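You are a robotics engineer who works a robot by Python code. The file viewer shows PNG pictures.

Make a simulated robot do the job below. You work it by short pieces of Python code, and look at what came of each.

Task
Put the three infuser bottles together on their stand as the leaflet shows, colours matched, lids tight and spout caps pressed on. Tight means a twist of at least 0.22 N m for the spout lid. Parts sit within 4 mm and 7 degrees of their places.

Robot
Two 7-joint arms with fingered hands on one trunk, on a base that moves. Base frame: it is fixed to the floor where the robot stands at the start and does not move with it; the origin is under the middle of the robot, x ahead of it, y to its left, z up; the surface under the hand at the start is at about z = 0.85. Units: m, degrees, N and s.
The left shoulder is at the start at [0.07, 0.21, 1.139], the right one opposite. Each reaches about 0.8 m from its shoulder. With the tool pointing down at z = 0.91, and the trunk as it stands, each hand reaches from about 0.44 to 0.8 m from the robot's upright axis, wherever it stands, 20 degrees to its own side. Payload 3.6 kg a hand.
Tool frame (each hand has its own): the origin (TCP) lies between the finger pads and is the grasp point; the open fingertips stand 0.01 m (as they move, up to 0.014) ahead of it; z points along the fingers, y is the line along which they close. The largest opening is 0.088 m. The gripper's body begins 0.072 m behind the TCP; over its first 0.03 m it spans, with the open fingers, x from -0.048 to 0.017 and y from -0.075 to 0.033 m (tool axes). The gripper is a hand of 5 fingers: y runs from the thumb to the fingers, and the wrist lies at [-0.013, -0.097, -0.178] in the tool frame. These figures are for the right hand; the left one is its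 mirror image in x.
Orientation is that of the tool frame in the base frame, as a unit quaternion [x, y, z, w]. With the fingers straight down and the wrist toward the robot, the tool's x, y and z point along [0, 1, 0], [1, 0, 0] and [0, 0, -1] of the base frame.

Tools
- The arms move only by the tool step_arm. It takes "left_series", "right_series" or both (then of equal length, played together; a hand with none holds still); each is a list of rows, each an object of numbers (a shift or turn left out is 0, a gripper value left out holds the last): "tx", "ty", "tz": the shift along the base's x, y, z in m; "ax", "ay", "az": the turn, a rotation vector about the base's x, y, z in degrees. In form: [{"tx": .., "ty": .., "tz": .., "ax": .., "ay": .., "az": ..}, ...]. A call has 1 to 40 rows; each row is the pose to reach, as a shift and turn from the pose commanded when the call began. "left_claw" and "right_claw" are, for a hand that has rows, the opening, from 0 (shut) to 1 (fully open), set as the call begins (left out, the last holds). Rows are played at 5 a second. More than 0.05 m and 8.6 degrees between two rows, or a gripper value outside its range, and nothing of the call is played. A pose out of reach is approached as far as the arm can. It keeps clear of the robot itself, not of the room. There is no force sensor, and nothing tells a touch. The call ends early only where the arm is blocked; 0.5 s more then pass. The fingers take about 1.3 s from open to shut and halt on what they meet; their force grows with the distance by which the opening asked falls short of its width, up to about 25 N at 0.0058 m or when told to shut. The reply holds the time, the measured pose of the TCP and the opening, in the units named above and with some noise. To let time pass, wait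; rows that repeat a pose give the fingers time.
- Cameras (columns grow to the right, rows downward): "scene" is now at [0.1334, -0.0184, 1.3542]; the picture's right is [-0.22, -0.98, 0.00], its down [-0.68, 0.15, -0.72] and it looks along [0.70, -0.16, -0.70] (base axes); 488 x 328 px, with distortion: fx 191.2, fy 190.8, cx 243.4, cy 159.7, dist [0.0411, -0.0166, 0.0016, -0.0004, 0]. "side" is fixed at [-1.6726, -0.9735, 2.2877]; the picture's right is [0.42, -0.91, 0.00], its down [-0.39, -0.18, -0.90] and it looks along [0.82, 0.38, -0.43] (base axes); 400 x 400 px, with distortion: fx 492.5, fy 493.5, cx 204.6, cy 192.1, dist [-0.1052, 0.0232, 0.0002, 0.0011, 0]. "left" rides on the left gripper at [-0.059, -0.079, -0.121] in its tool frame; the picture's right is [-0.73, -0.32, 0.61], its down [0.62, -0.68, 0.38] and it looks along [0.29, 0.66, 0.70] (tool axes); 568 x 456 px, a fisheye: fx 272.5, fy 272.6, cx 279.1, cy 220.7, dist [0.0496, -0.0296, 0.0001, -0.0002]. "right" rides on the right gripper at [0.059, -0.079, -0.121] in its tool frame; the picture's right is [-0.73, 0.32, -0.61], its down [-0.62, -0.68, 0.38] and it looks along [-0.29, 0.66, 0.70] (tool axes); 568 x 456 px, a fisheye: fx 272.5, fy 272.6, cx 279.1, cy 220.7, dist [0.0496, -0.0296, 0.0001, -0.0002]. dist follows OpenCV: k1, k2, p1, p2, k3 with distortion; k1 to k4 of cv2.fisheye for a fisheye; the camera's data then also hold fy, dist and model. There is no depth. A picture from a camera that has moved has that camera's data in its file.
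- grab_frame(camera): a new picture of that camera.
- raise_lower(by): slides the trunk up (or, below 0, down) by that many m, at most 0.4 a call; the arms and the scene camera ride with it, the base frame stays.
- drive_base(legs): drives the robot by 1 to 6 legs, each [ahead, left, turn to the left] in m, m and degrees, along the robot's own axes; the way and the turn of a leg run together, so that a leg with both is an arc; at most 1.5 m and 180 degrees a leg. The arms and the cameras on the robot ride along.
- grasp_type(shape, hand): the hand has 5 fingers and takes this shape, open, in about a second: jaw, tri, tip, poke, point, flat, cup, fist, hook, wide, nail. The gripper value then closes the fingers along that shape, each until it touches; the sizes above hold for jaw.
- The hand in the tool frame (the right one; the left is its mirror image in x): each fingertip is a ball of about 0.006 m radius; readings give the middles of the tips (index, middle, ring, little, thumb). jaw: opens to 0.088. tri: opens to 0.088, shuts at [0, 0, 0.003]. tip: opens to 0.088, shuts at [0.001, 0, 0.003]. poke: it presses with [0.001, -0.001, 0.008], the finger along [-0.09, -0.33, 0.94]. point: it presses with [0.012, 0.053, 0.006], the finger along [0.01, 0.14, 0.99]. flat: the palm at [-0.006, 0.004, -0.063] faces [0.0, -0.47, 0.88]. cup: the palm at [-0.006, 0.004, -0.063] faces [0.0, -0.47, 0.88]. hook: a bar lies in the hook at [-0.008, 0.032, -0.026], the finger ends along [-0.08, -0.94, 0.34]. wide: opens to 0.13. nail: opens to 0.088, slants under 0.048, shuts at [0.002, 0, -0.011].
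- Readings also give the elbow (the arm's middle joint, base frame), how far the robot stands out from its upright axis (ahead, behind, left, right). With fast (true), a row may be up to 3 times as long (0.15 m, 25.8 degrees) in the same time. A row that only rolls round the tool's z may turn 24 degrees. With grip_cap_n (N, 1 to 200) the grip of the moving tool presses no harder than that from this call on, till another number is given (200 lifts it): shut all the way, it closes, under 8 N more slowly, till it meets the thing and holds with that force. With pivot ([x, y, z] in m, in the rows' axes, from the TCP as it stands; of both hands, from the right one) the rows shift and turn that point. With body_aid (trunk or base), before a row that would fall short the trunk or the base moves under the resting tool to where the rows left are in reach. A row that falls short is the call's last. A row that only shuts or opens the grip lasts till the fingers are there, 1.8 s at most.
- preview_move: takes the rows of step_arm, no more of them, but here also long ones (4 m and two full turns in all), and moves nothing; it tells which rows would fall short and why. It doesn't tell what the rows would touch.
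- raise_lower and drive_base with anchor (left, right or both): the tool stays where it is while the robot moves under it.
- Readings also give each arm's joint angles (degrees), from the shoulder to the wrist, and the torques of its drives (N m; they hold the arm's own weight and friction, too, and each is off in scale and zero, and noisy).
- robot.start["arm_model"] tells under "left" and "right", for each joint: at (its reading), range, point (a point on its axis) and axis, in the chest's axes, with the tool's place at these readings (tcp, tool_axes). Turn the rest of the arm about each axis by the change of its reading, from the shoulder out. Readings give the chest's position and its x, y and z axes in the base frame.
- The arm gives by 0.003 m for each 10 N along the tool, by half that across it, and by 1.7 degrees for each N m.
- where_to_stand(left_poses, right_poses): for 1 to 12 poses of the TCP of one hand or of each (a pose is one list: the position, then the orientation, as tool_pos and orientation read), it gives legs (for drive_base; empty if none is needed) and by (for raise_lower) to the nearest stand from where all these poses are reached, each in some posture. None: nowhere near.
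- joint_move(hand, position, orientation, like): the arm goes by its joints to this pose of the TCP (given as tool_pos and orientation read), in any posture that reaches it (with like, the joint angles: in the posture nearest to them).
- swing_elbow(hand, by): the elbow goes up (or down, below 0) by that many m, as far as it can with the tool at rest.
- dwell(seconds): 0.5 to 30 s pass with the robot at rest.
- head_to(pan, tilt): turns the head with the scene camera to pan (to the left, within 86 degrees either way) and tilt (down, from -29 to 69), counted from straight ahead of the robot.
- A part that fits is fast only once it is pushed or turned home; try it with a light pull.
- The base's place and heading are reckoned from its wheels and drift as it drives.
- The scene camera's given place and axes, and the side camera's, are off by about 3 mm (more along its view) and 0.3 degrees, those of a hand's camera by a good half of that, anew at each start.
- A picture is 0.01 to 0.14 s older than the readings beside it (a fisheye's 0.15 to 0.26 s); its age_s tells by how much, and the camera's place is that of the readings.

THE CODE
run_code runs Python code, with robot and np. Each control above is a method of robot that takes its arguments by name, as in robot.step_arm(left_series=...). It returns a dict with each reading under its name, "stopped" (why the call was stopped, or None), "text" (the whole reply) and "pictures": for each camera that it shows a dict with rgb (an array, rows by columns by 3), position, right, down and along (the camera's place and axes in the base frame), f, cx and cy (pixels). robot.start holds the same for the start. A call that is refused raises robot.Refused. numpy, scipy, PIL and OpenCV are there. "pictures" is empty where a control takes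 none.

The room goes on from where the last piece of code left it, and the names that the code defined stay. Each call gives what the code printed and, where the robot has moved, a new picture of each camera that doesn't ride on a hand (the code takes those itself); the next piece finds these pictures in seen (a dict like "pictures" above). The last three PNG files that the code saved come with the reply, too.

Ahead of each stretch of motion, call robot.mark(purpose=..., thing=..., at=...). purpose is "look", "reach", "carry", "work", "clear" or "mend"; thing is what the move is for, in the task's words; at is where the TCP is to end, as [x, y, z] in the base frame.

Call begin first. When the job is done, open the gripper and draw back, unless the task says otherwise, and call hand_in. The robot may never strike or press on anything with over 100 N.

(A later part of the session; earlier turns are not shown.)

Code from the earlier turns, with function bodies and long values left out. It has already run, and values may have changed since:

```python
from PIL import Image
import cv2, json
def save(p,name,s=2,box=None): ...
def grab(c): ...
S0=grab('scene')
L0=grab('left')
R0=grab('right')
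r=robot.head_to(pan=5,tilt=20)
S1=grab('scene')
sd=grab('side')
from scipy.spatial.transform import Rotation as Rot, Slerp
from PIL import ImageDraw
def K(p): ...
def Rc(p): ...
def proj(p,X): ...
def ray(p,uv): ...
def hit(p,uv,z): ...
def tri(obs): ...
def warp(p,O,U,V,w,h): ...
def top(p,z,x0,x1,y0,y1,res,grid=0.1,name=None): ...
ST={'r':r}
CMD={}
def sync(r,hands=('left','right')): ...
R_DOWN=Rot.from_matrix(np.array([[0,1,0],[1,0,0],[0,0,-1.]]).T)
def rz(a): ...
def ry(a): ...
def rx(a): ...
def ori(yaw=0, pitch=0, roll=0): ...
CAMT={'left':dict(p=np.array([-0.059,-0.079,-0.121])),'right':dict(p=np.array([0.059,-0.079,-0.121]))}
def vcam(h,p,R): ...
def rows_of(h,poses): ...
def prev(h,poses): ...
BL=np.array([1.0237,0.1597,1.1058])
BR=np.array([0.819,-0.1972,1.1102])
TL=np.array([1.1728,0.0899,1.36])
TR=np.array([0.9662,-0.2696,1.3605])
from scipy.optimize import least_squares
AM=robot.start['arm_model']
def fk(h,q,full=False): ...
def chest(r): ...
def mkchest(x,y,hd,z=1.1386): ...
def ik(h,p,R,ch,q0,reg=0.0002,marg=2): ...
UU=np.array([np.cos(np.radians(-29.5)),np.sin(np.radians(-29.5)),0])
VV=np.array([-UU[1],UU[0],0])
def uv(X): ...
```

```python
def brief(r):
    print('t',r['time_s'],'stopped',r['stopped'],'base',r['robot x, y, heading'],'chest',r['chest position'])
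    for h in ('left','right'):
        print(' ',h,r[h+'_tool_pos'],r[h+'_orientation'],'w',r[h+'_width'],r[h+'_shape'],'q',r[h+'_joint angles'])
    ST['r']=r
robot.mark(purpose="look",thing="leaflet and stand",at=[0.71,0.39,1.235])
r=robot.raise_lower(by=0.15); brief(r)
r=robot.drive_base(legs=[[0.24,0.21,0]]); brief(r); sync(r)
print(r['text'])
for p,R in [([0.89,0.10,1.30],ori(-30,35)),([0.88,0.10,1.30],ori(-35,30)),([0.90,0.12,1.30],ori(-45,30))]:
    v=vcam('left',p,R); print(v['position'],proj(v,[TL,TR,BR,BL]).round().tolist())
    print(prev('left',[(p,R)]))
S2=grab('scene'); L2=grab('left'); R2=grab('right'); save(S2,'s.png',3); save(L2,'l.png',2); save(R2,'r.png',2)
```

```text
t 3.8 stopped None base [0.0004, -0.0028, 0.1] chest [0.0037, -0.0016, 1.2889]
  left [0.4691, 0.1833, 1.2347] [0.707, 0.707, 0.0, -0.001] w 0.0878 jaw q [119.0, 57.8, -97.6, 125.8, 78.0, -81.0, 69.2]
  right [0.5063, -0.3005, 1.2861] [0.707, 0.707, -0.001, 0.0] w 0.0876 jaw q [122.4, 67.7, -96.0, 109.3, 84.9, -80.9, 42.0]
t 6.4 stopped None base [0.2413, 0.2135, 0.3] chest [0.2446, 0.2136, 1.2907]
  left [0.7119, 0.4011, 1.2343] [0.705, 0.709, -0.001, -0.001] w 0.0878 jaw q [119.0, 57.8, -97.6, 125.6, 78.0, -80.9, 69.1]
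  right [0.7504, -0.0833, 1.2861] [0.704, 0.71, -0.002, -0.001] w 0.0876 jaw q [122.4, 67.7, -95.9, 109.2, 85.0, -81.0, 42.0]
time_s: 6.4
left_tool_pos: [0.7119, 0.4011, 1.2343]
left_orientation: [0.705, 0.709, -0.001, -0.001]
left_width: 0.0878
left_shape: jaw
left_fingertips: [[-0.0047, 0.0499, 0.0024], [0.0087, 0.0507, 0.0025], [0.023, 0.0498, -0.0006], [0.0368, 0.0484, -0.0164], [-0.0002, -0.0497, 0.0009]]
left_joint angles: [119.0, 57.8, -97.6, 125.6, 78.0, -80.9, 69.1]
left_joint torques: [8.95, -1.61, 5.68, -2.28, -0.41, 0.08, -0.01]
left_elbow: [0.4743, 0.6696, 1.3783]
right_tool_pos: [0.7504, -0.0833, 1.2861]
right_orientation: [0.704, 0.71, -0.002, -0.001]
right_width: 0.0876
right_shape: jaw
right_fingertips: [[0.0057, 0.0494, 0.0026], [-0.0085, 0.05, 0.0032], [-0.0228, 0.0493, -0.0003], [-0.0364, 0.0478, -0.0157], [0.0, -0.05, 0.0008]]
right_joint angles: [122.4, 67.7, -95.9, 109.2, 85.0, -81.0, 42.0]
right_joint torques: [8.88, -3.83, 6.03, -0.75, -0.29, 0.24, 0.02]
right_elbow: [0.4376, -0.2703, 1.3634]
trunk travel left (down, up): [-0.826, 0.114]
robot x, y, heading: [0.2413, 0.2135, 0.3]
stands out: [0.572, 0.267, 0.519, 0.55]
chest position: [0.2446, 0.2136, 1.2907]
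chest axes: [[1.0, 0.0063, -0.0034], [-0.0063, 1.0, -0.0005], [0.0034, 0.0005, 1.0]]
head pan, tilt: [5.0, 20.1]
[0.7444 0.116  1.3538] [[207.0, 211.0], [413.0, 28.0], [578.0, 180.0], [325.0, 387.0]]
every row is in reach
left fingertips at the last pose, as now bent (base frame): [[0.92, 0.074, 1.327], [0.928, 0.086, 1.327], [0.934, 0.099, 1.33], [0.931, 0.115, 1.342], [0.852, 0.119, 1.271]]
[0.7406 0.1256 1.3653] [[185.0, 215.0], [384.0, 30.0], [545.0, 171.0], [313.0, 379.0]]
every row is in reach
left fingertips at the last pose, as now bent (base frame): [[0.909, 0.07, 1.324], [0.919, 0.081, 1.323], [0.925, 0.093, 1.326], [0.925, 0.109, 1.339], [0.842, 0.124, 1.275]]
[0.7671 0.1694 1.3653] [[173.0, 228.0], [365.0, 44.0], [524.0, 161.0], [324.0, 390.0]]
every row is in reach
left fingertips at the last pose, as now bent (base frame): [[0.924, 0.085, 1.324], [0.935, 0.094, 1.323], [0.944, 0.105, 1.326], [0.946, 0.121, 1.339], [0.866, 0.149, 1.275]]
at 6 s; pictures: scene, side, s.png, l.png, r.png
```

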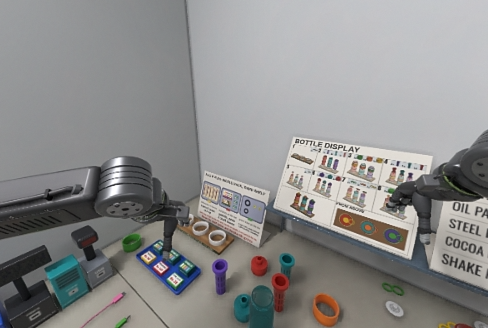

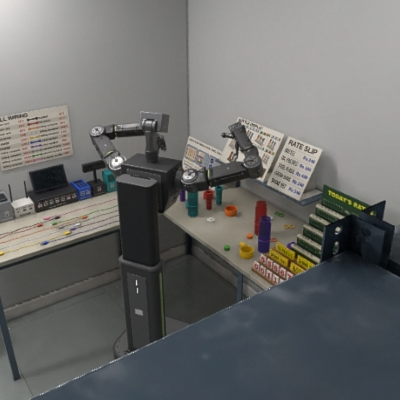

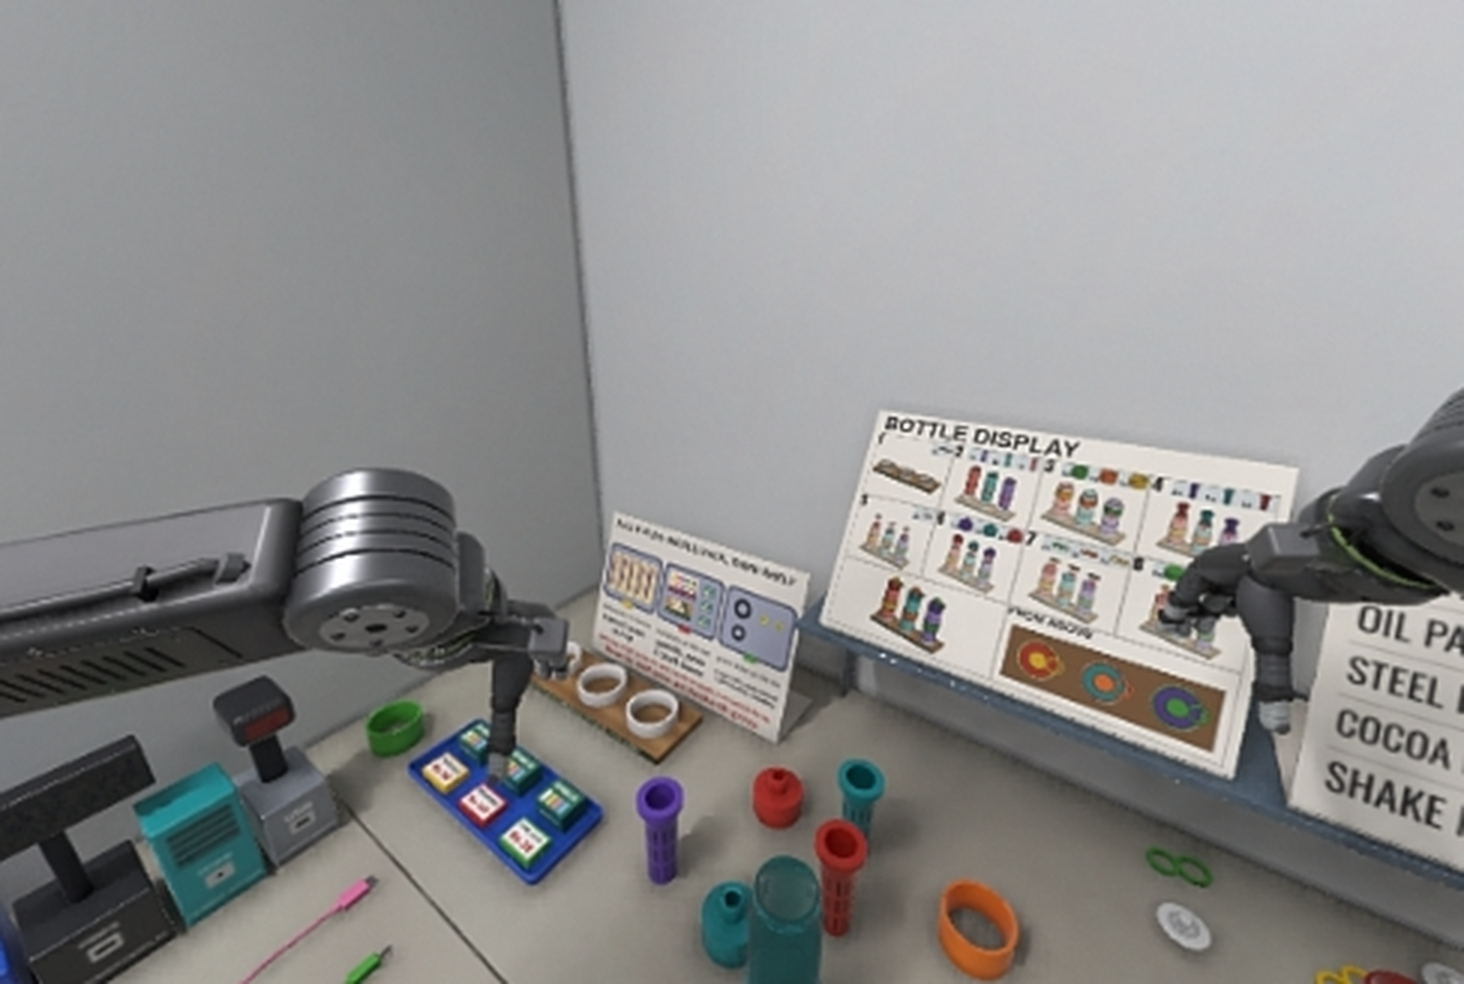

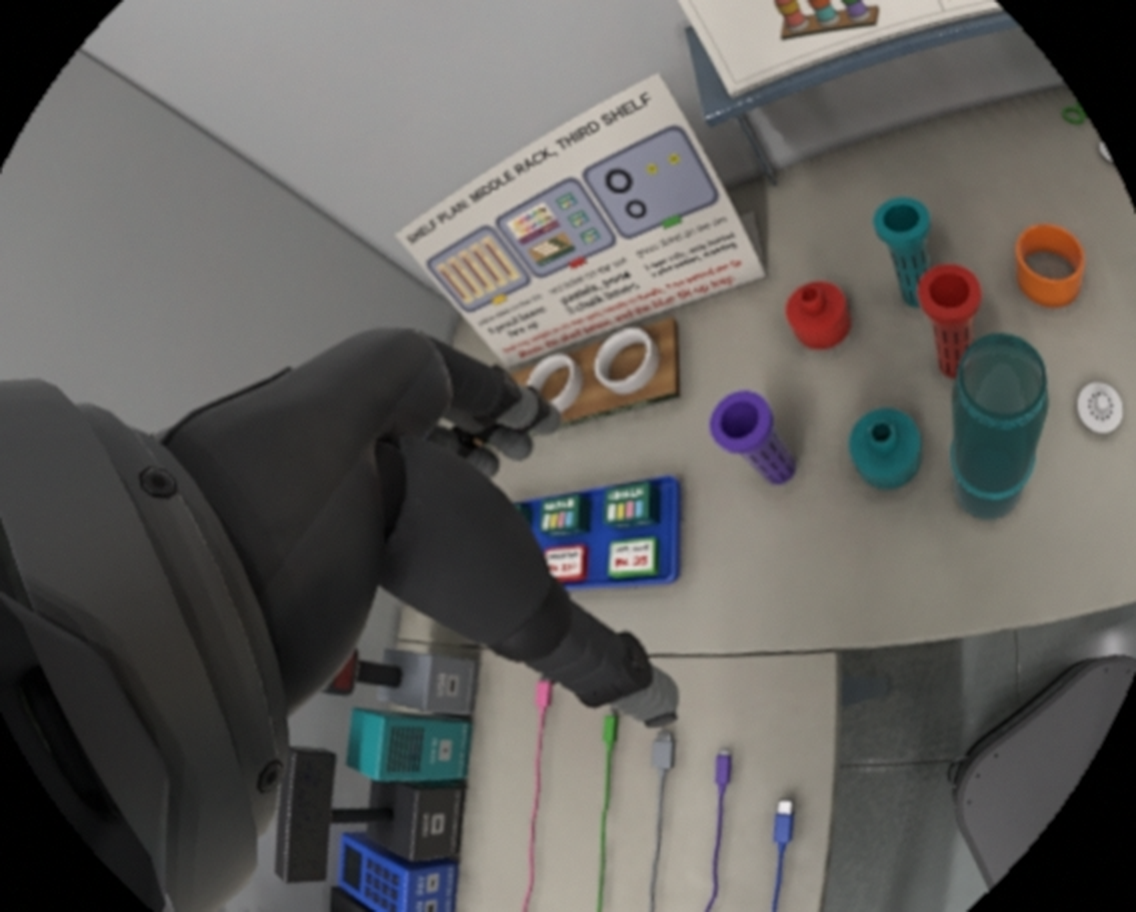

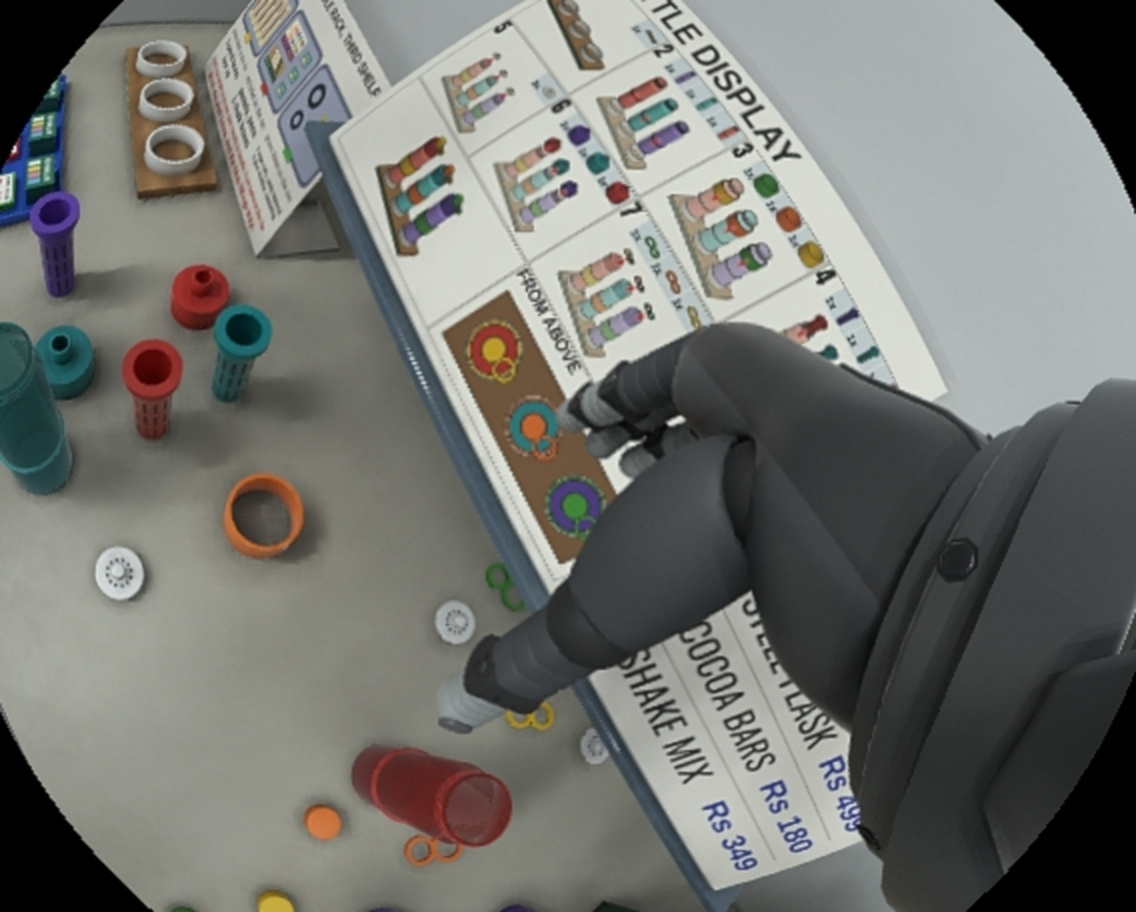

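```python
def avg(c,n=6):
    ps=[grab(c) for i in range(n)]; P=dict(ps[-1])
    P['rgb']=np.mean([p['rgb'].astype(np.float32) for p in ps],0).round().astype(np.uint8)
    for k in ('position','right','down','along'): P[k]=np.mean([p[k] for p in ps],0)
    return P
R2=avg('right',10); S2=avg('scene',10); L2=avg('left',8)
W,H=1640,1200
Image.fromarray(warp(R2,TL-0.02*(TR-TL),(TR-TL)/W*1.04,(BL-TL)/H*1.04,W,H)).save('a.png')
Image.fromarray(warp(S2,TL-0.02*(TR-TL),(TR-TL)/W*1.04,(BL-TL)/H*1.04,W,H)).save('b.png')
```

```text
at 6 s; pictures: a.png, b.png
```

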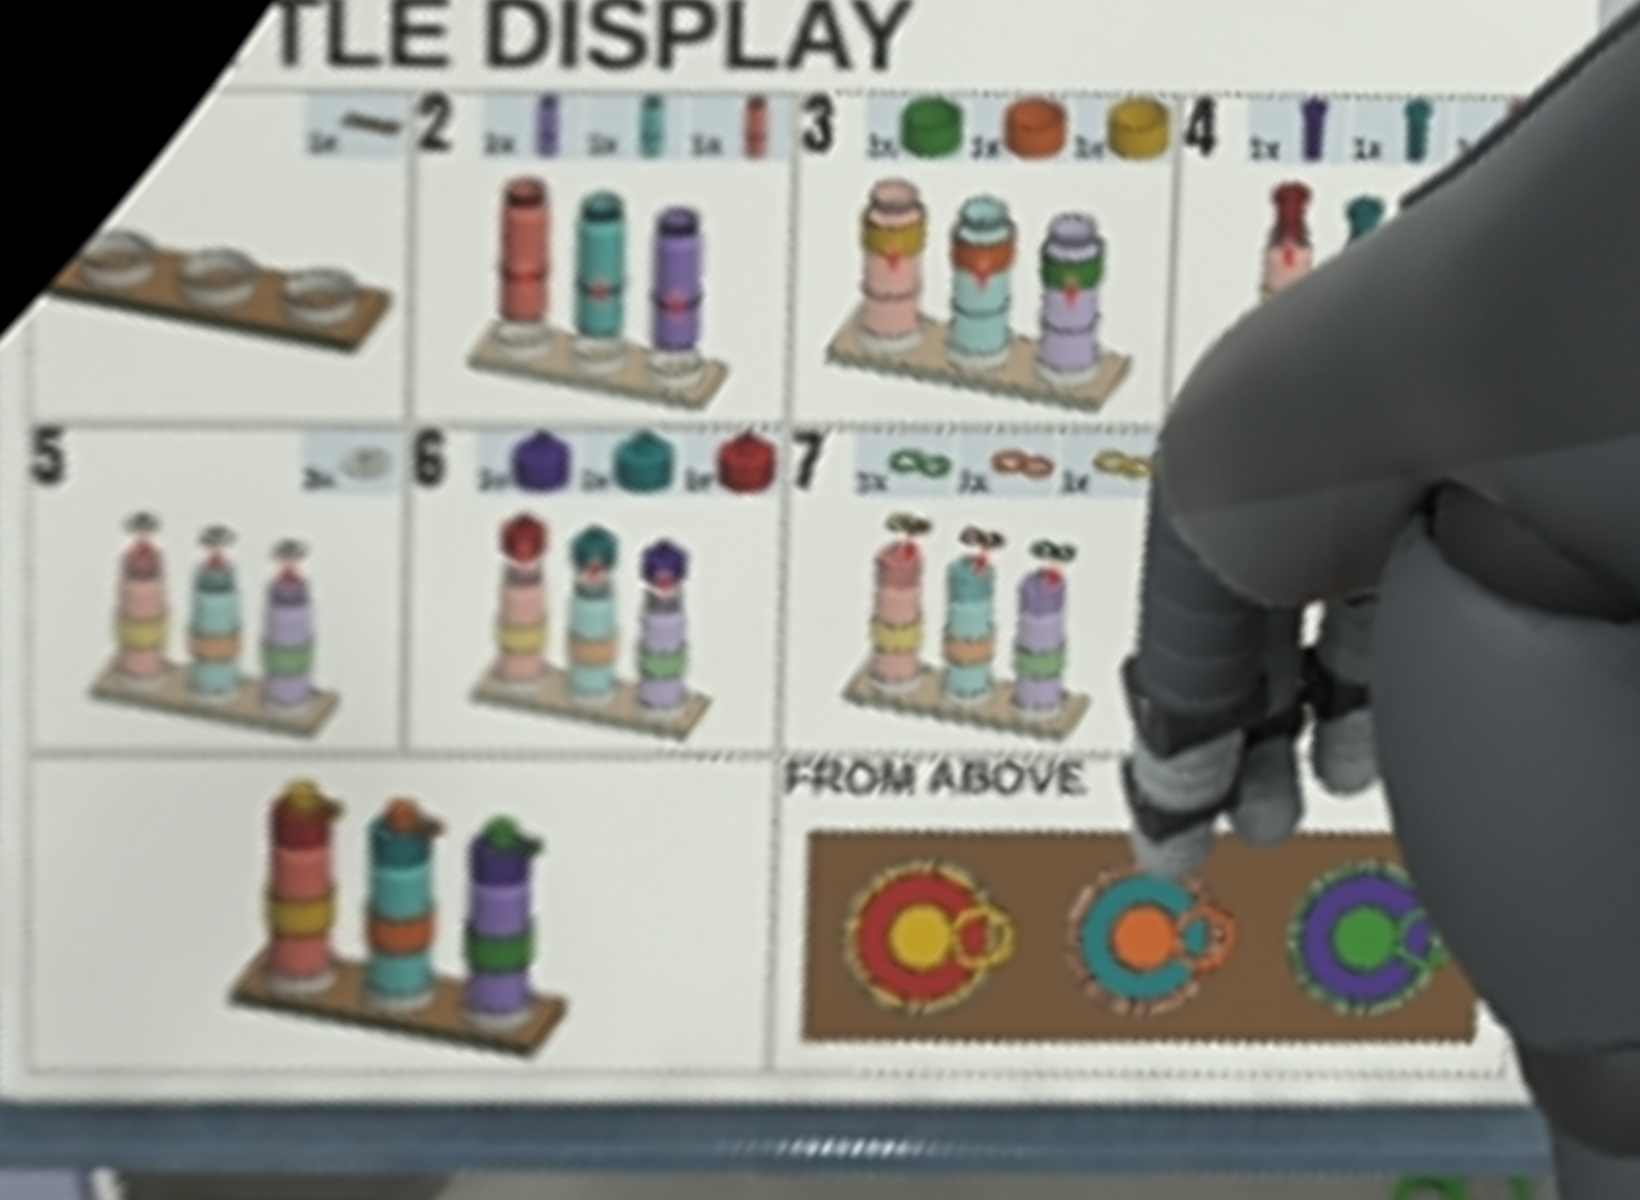

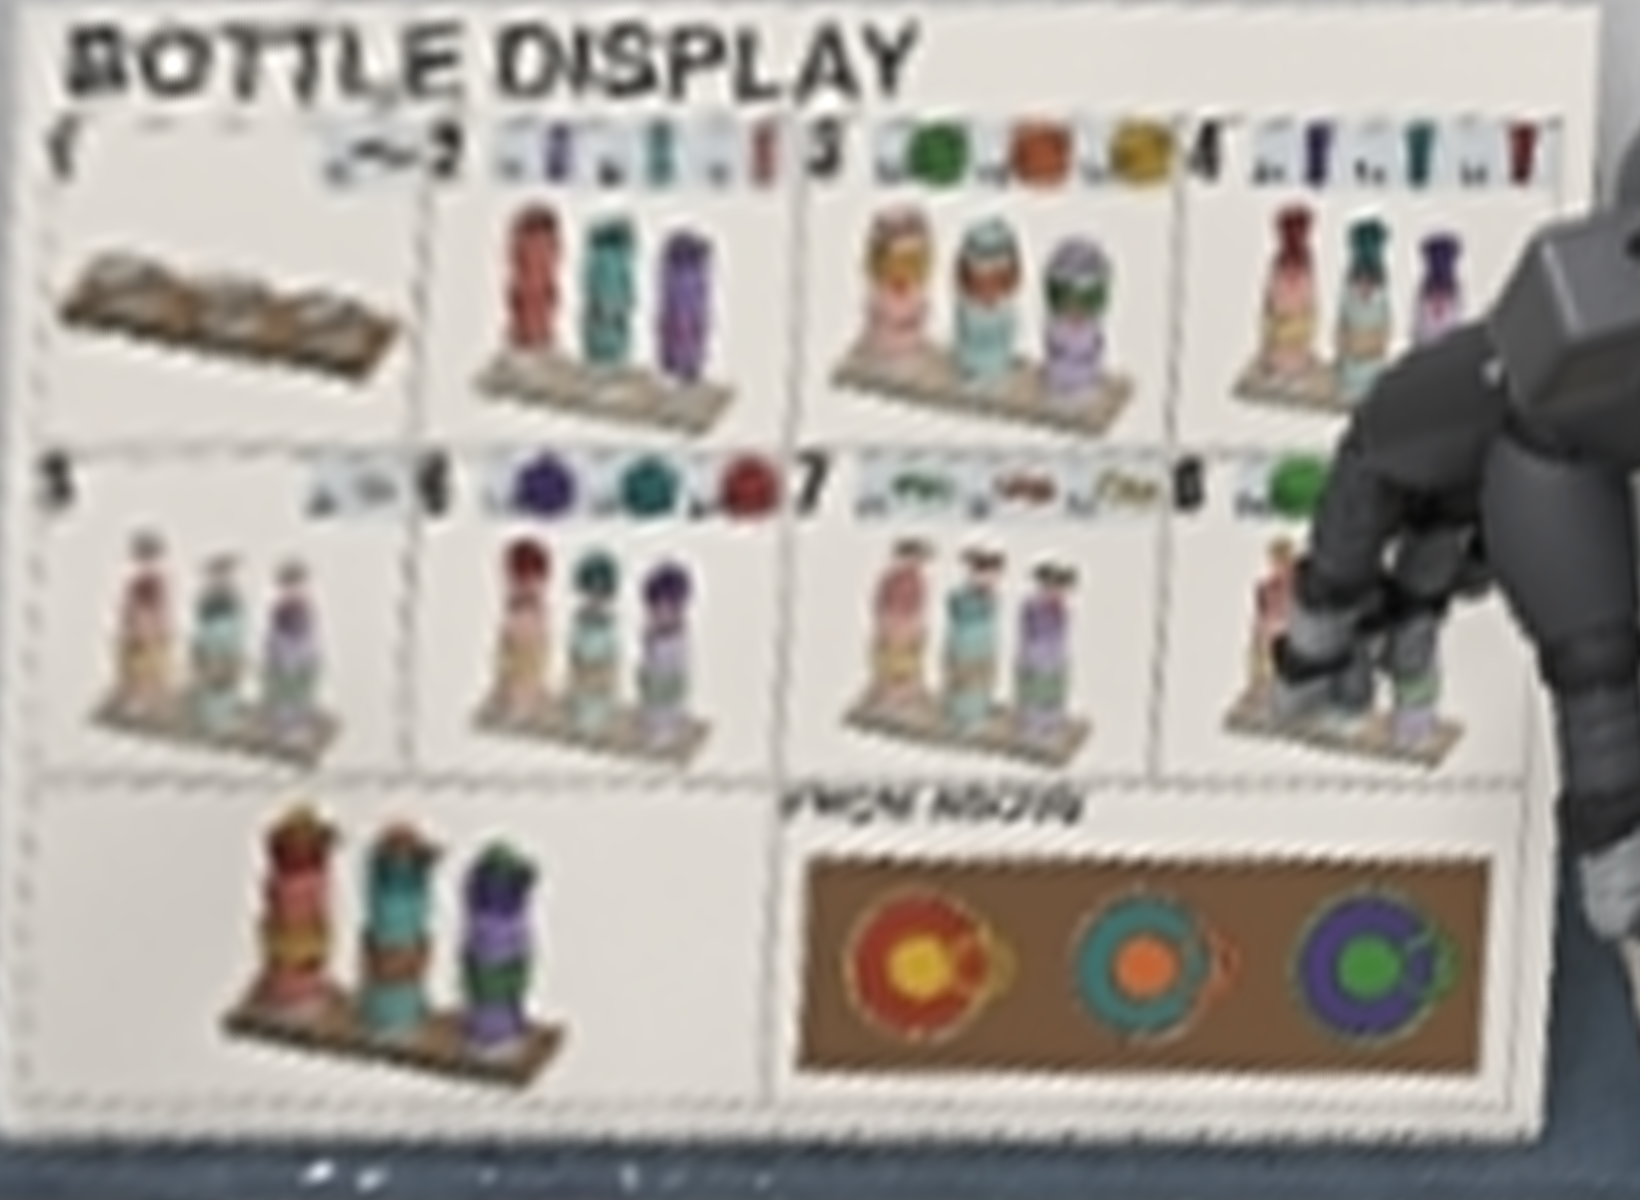

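```python
def topuv(p,z,u0,u1,v0,v1,res,grid=0.1,name=None,lines=True):
    w=int(round((v1-v0)/res));h=int(round((u1-u0)/res))
    im=Image.fromarray(warp(p,UU*u1+VV*v1+[0,0,z],-VV*res,-UU*res,w,h)); d=ImageDraw.Draw(im,'RGBA')
    if grid:
        for x in np.arange(np.ceil(u0/grid)*grid,u1,grid):
            v=(u1-x)/res; d.line([0,v,w if lines else 8,v],fill=(0,255,255,110),width=1); d.text((2,v),'%.2f'%x,fill=(255,255,0))
        for y in np.arange(np.ceil(v0/grid)*grid,v1,grid):
            u=(v1-y)/res; d.line([u,0,u,h if lines else 8],fill=(0,255,255,110),width=1); d.text((u,2),'%.2f'%y,fill=(255,255,0))
    if name: im.save(name)
    return im
def W3(u,v,z): return UU*u+VV*v+np.array([0,0,z])
topuv(S2,0.85,0.1,1.1,0.0,1.5,0.001,name='a.png')
topuv(R2,0.85,0.3,1.1,-0.2,1.4,0.001,name='b.png')
topuv(L2,0.85,0.1,1.1,0.0,1.5,0.001,name='c.png')
```

```text
at 6 s; pictures: a.png, b.png, c.png
```

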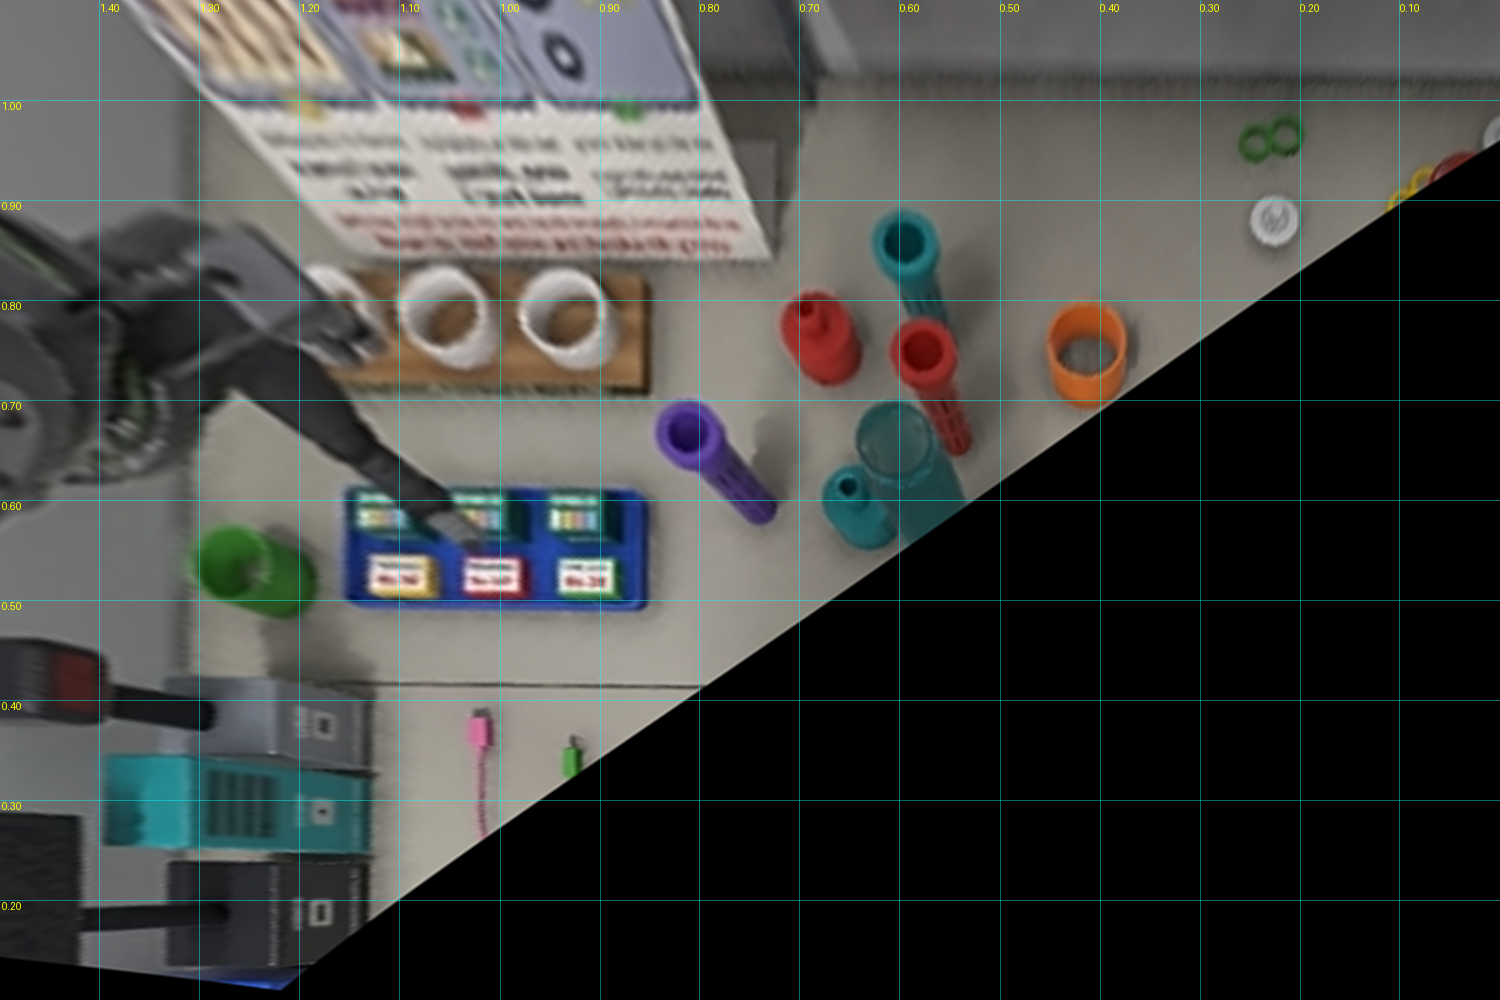

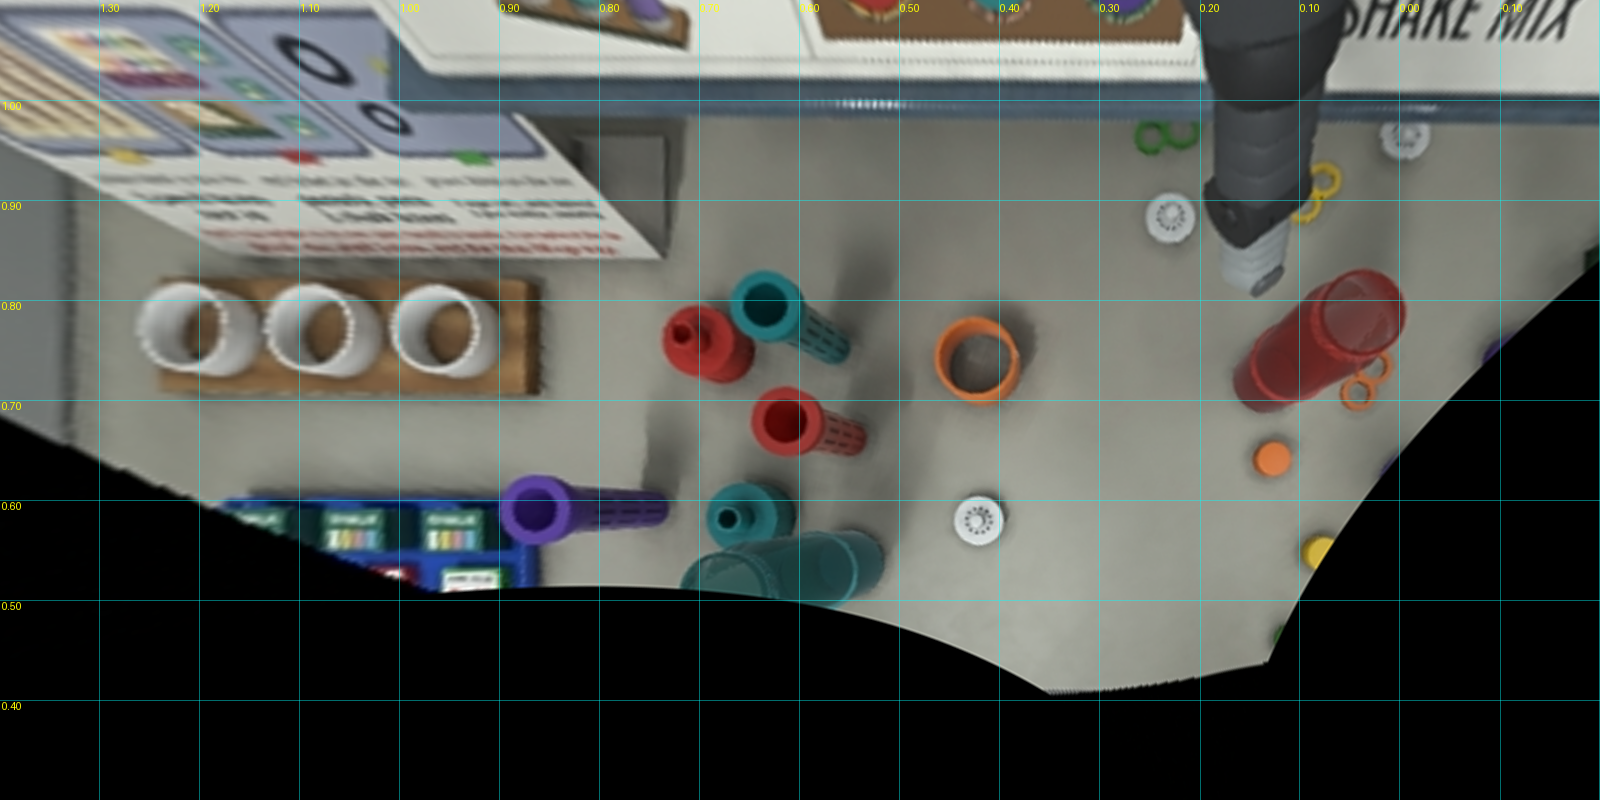

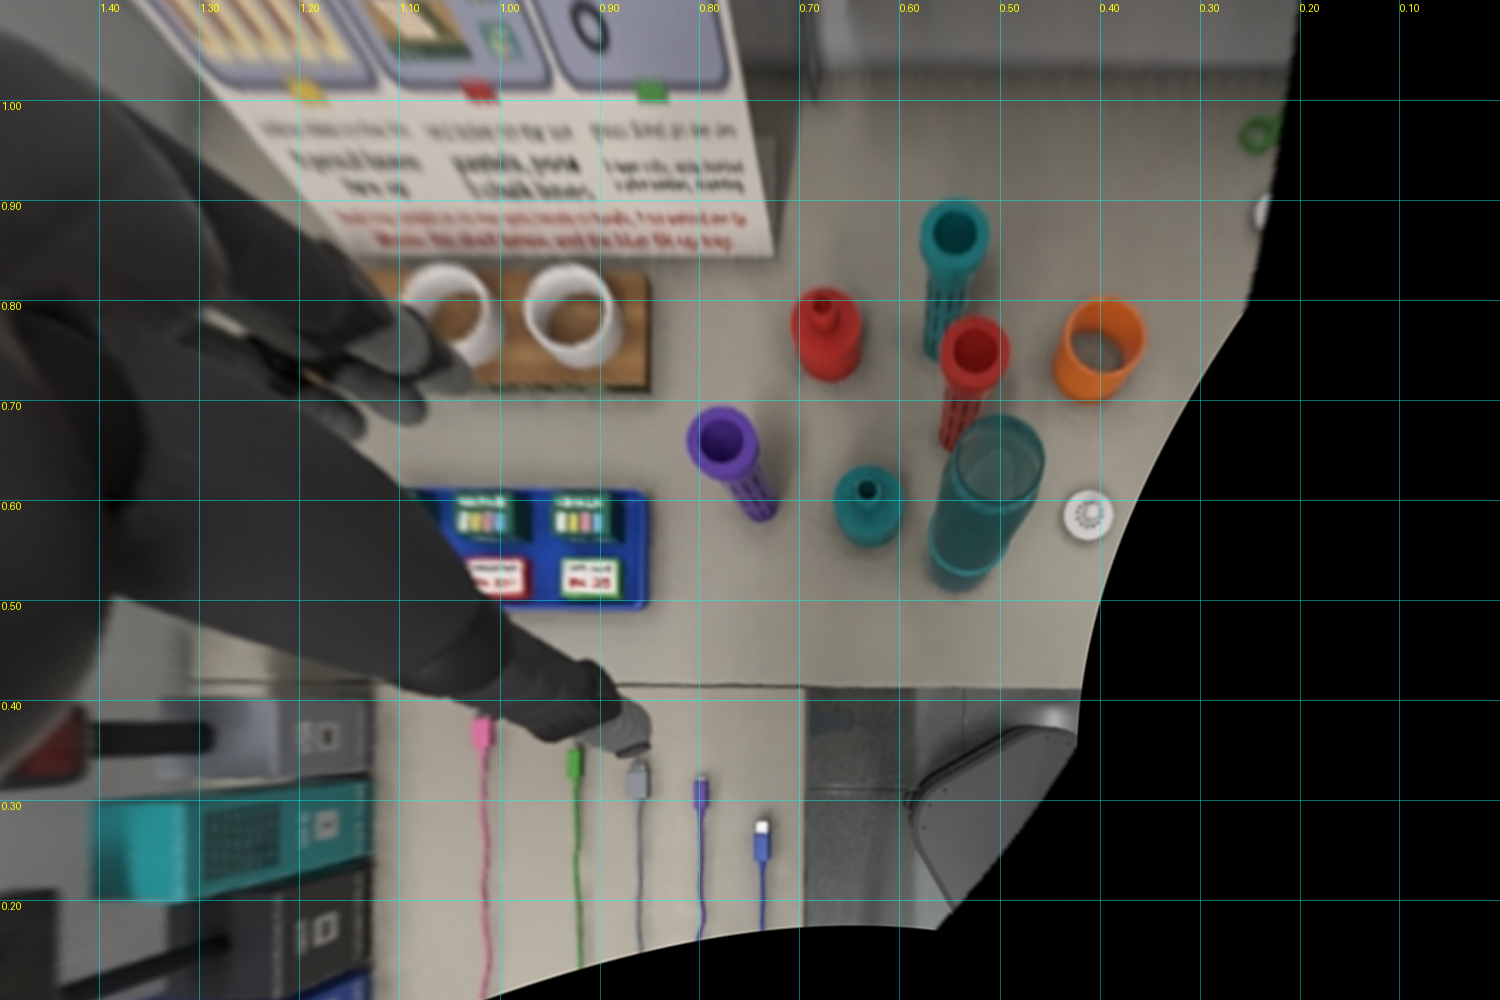

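```python
class View:
    def __init__(s,p,X,size,px=500,up=(0,0,1),gamma=1.0):
        s.p=p; X=np.array(X,float); s.o=np.array(p['position']); d=X-s.o; s.D=np.linalg.norm(d); s.f=d/s.D
        r=np.cross(s.f,up); s.r=r/np.linalg.norm(r); s.d=np.cross(s.f,s.r); s.k=size/px; s.px=px; s.X=X
        a=warp(p,X-s.r*size/2-s.d*size/2,s.r*s.k,s.d*s.k,px,px)
        if gamma!=1: a=(255*(a/255.)**gamma).astype(np.uint8)
        s.im=Image.fromarray(a); s.dr=ImageDraw.Draw(s.im,'RGBA')
    def to(s,P):
        Q=np.asarray(P,float).reshape(-1,3)-s.o; z=Q@s.f
        return np.c_[Q@s.r/z*s.D/s.k+s.px/2,Q@s.d/z*s.D/s.k+s.px/2]
    def uv(s,xy):
        xy=np.asarray(xy,float).reshape(-1,2); return proj(s.p,s.X+np.outer(xy[:,0]-s.px/2,s.r)*s.k+np.outer(xy[:,1]-s.px/2,s.d)*s.k)
    def dots(s,P,c=(255,255,255,255),r=1):
        for x,y in s.to(P): s.dr.ellipse([x-r,y-r,x+r,y+r],fill=c)
        return s
    def circ(s,C,r,n=(0,0,1),c=(255,255,255,255),N=48): return s.dots(circle(C,r,n,N),c)
    def text(s,t): s.dr.text((3,3),t,fill=(255,255,0,255)); return s
def circle(C,r,n=(0,0,1),N=48):
    n=np.array(n,float); n/=np.linalg.norm(n); a=np.cross([0,1,0],n); a/=np.linalg.norm(a); b=np.cross(n,a)
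    t=np.arange(N)*2*np.pi/N; return np.array(C)+r*(np.outer(np.cos(t),a)+np.outer(np.sin(t),b))
def sheet(vs,name,cols=3):
    ims=[v.im if hasattr(v,'dr') else v for v in vs]; w=max(i.width for i in ims); h=max(i.height for i in ims)
    cols=min(cols,len(ims)); S=Image.new('RGB',(w*cols,h*((len(ims)+cols-1)//cols)))
    for k,i in enumerate(ims): S.paste(i,((k%cols)*w,(k//cols)*h))
    S.save(name)
sheet([View(R0,[0.53,-0.32,0.97],0.25,540),View(R0,[0.682,-0.24,0.95],0.25,540),View(L0,[0.73,0.205,0.95],0.25,540),
       View(L2,W3(0.535,0.54,0.97),0.2,540),View(L2,W3(0.593,0.735,0.92),0.16,540),View(R2,W3(0.66,0.545,0.92),0.16,540)],'a.png')
sheet([View(L2,W3(0.765,0.91,0.87),0.16,540),View(R2,W3(0.765,0.96,0.87),0.25,540),View(L0,W3(0.578,0.412,0.86),0.08,540),
       View(L2,W3(0.752,0.665,0.87),0.1,540),View(S1,W3(0.73,-0.12,0.87),0.12,540),View(R0,W3(0.497,-0.006,0.87),0.12,540)],'b.png')
```

```text
at 6 s; pictures: a.png, b.png
```

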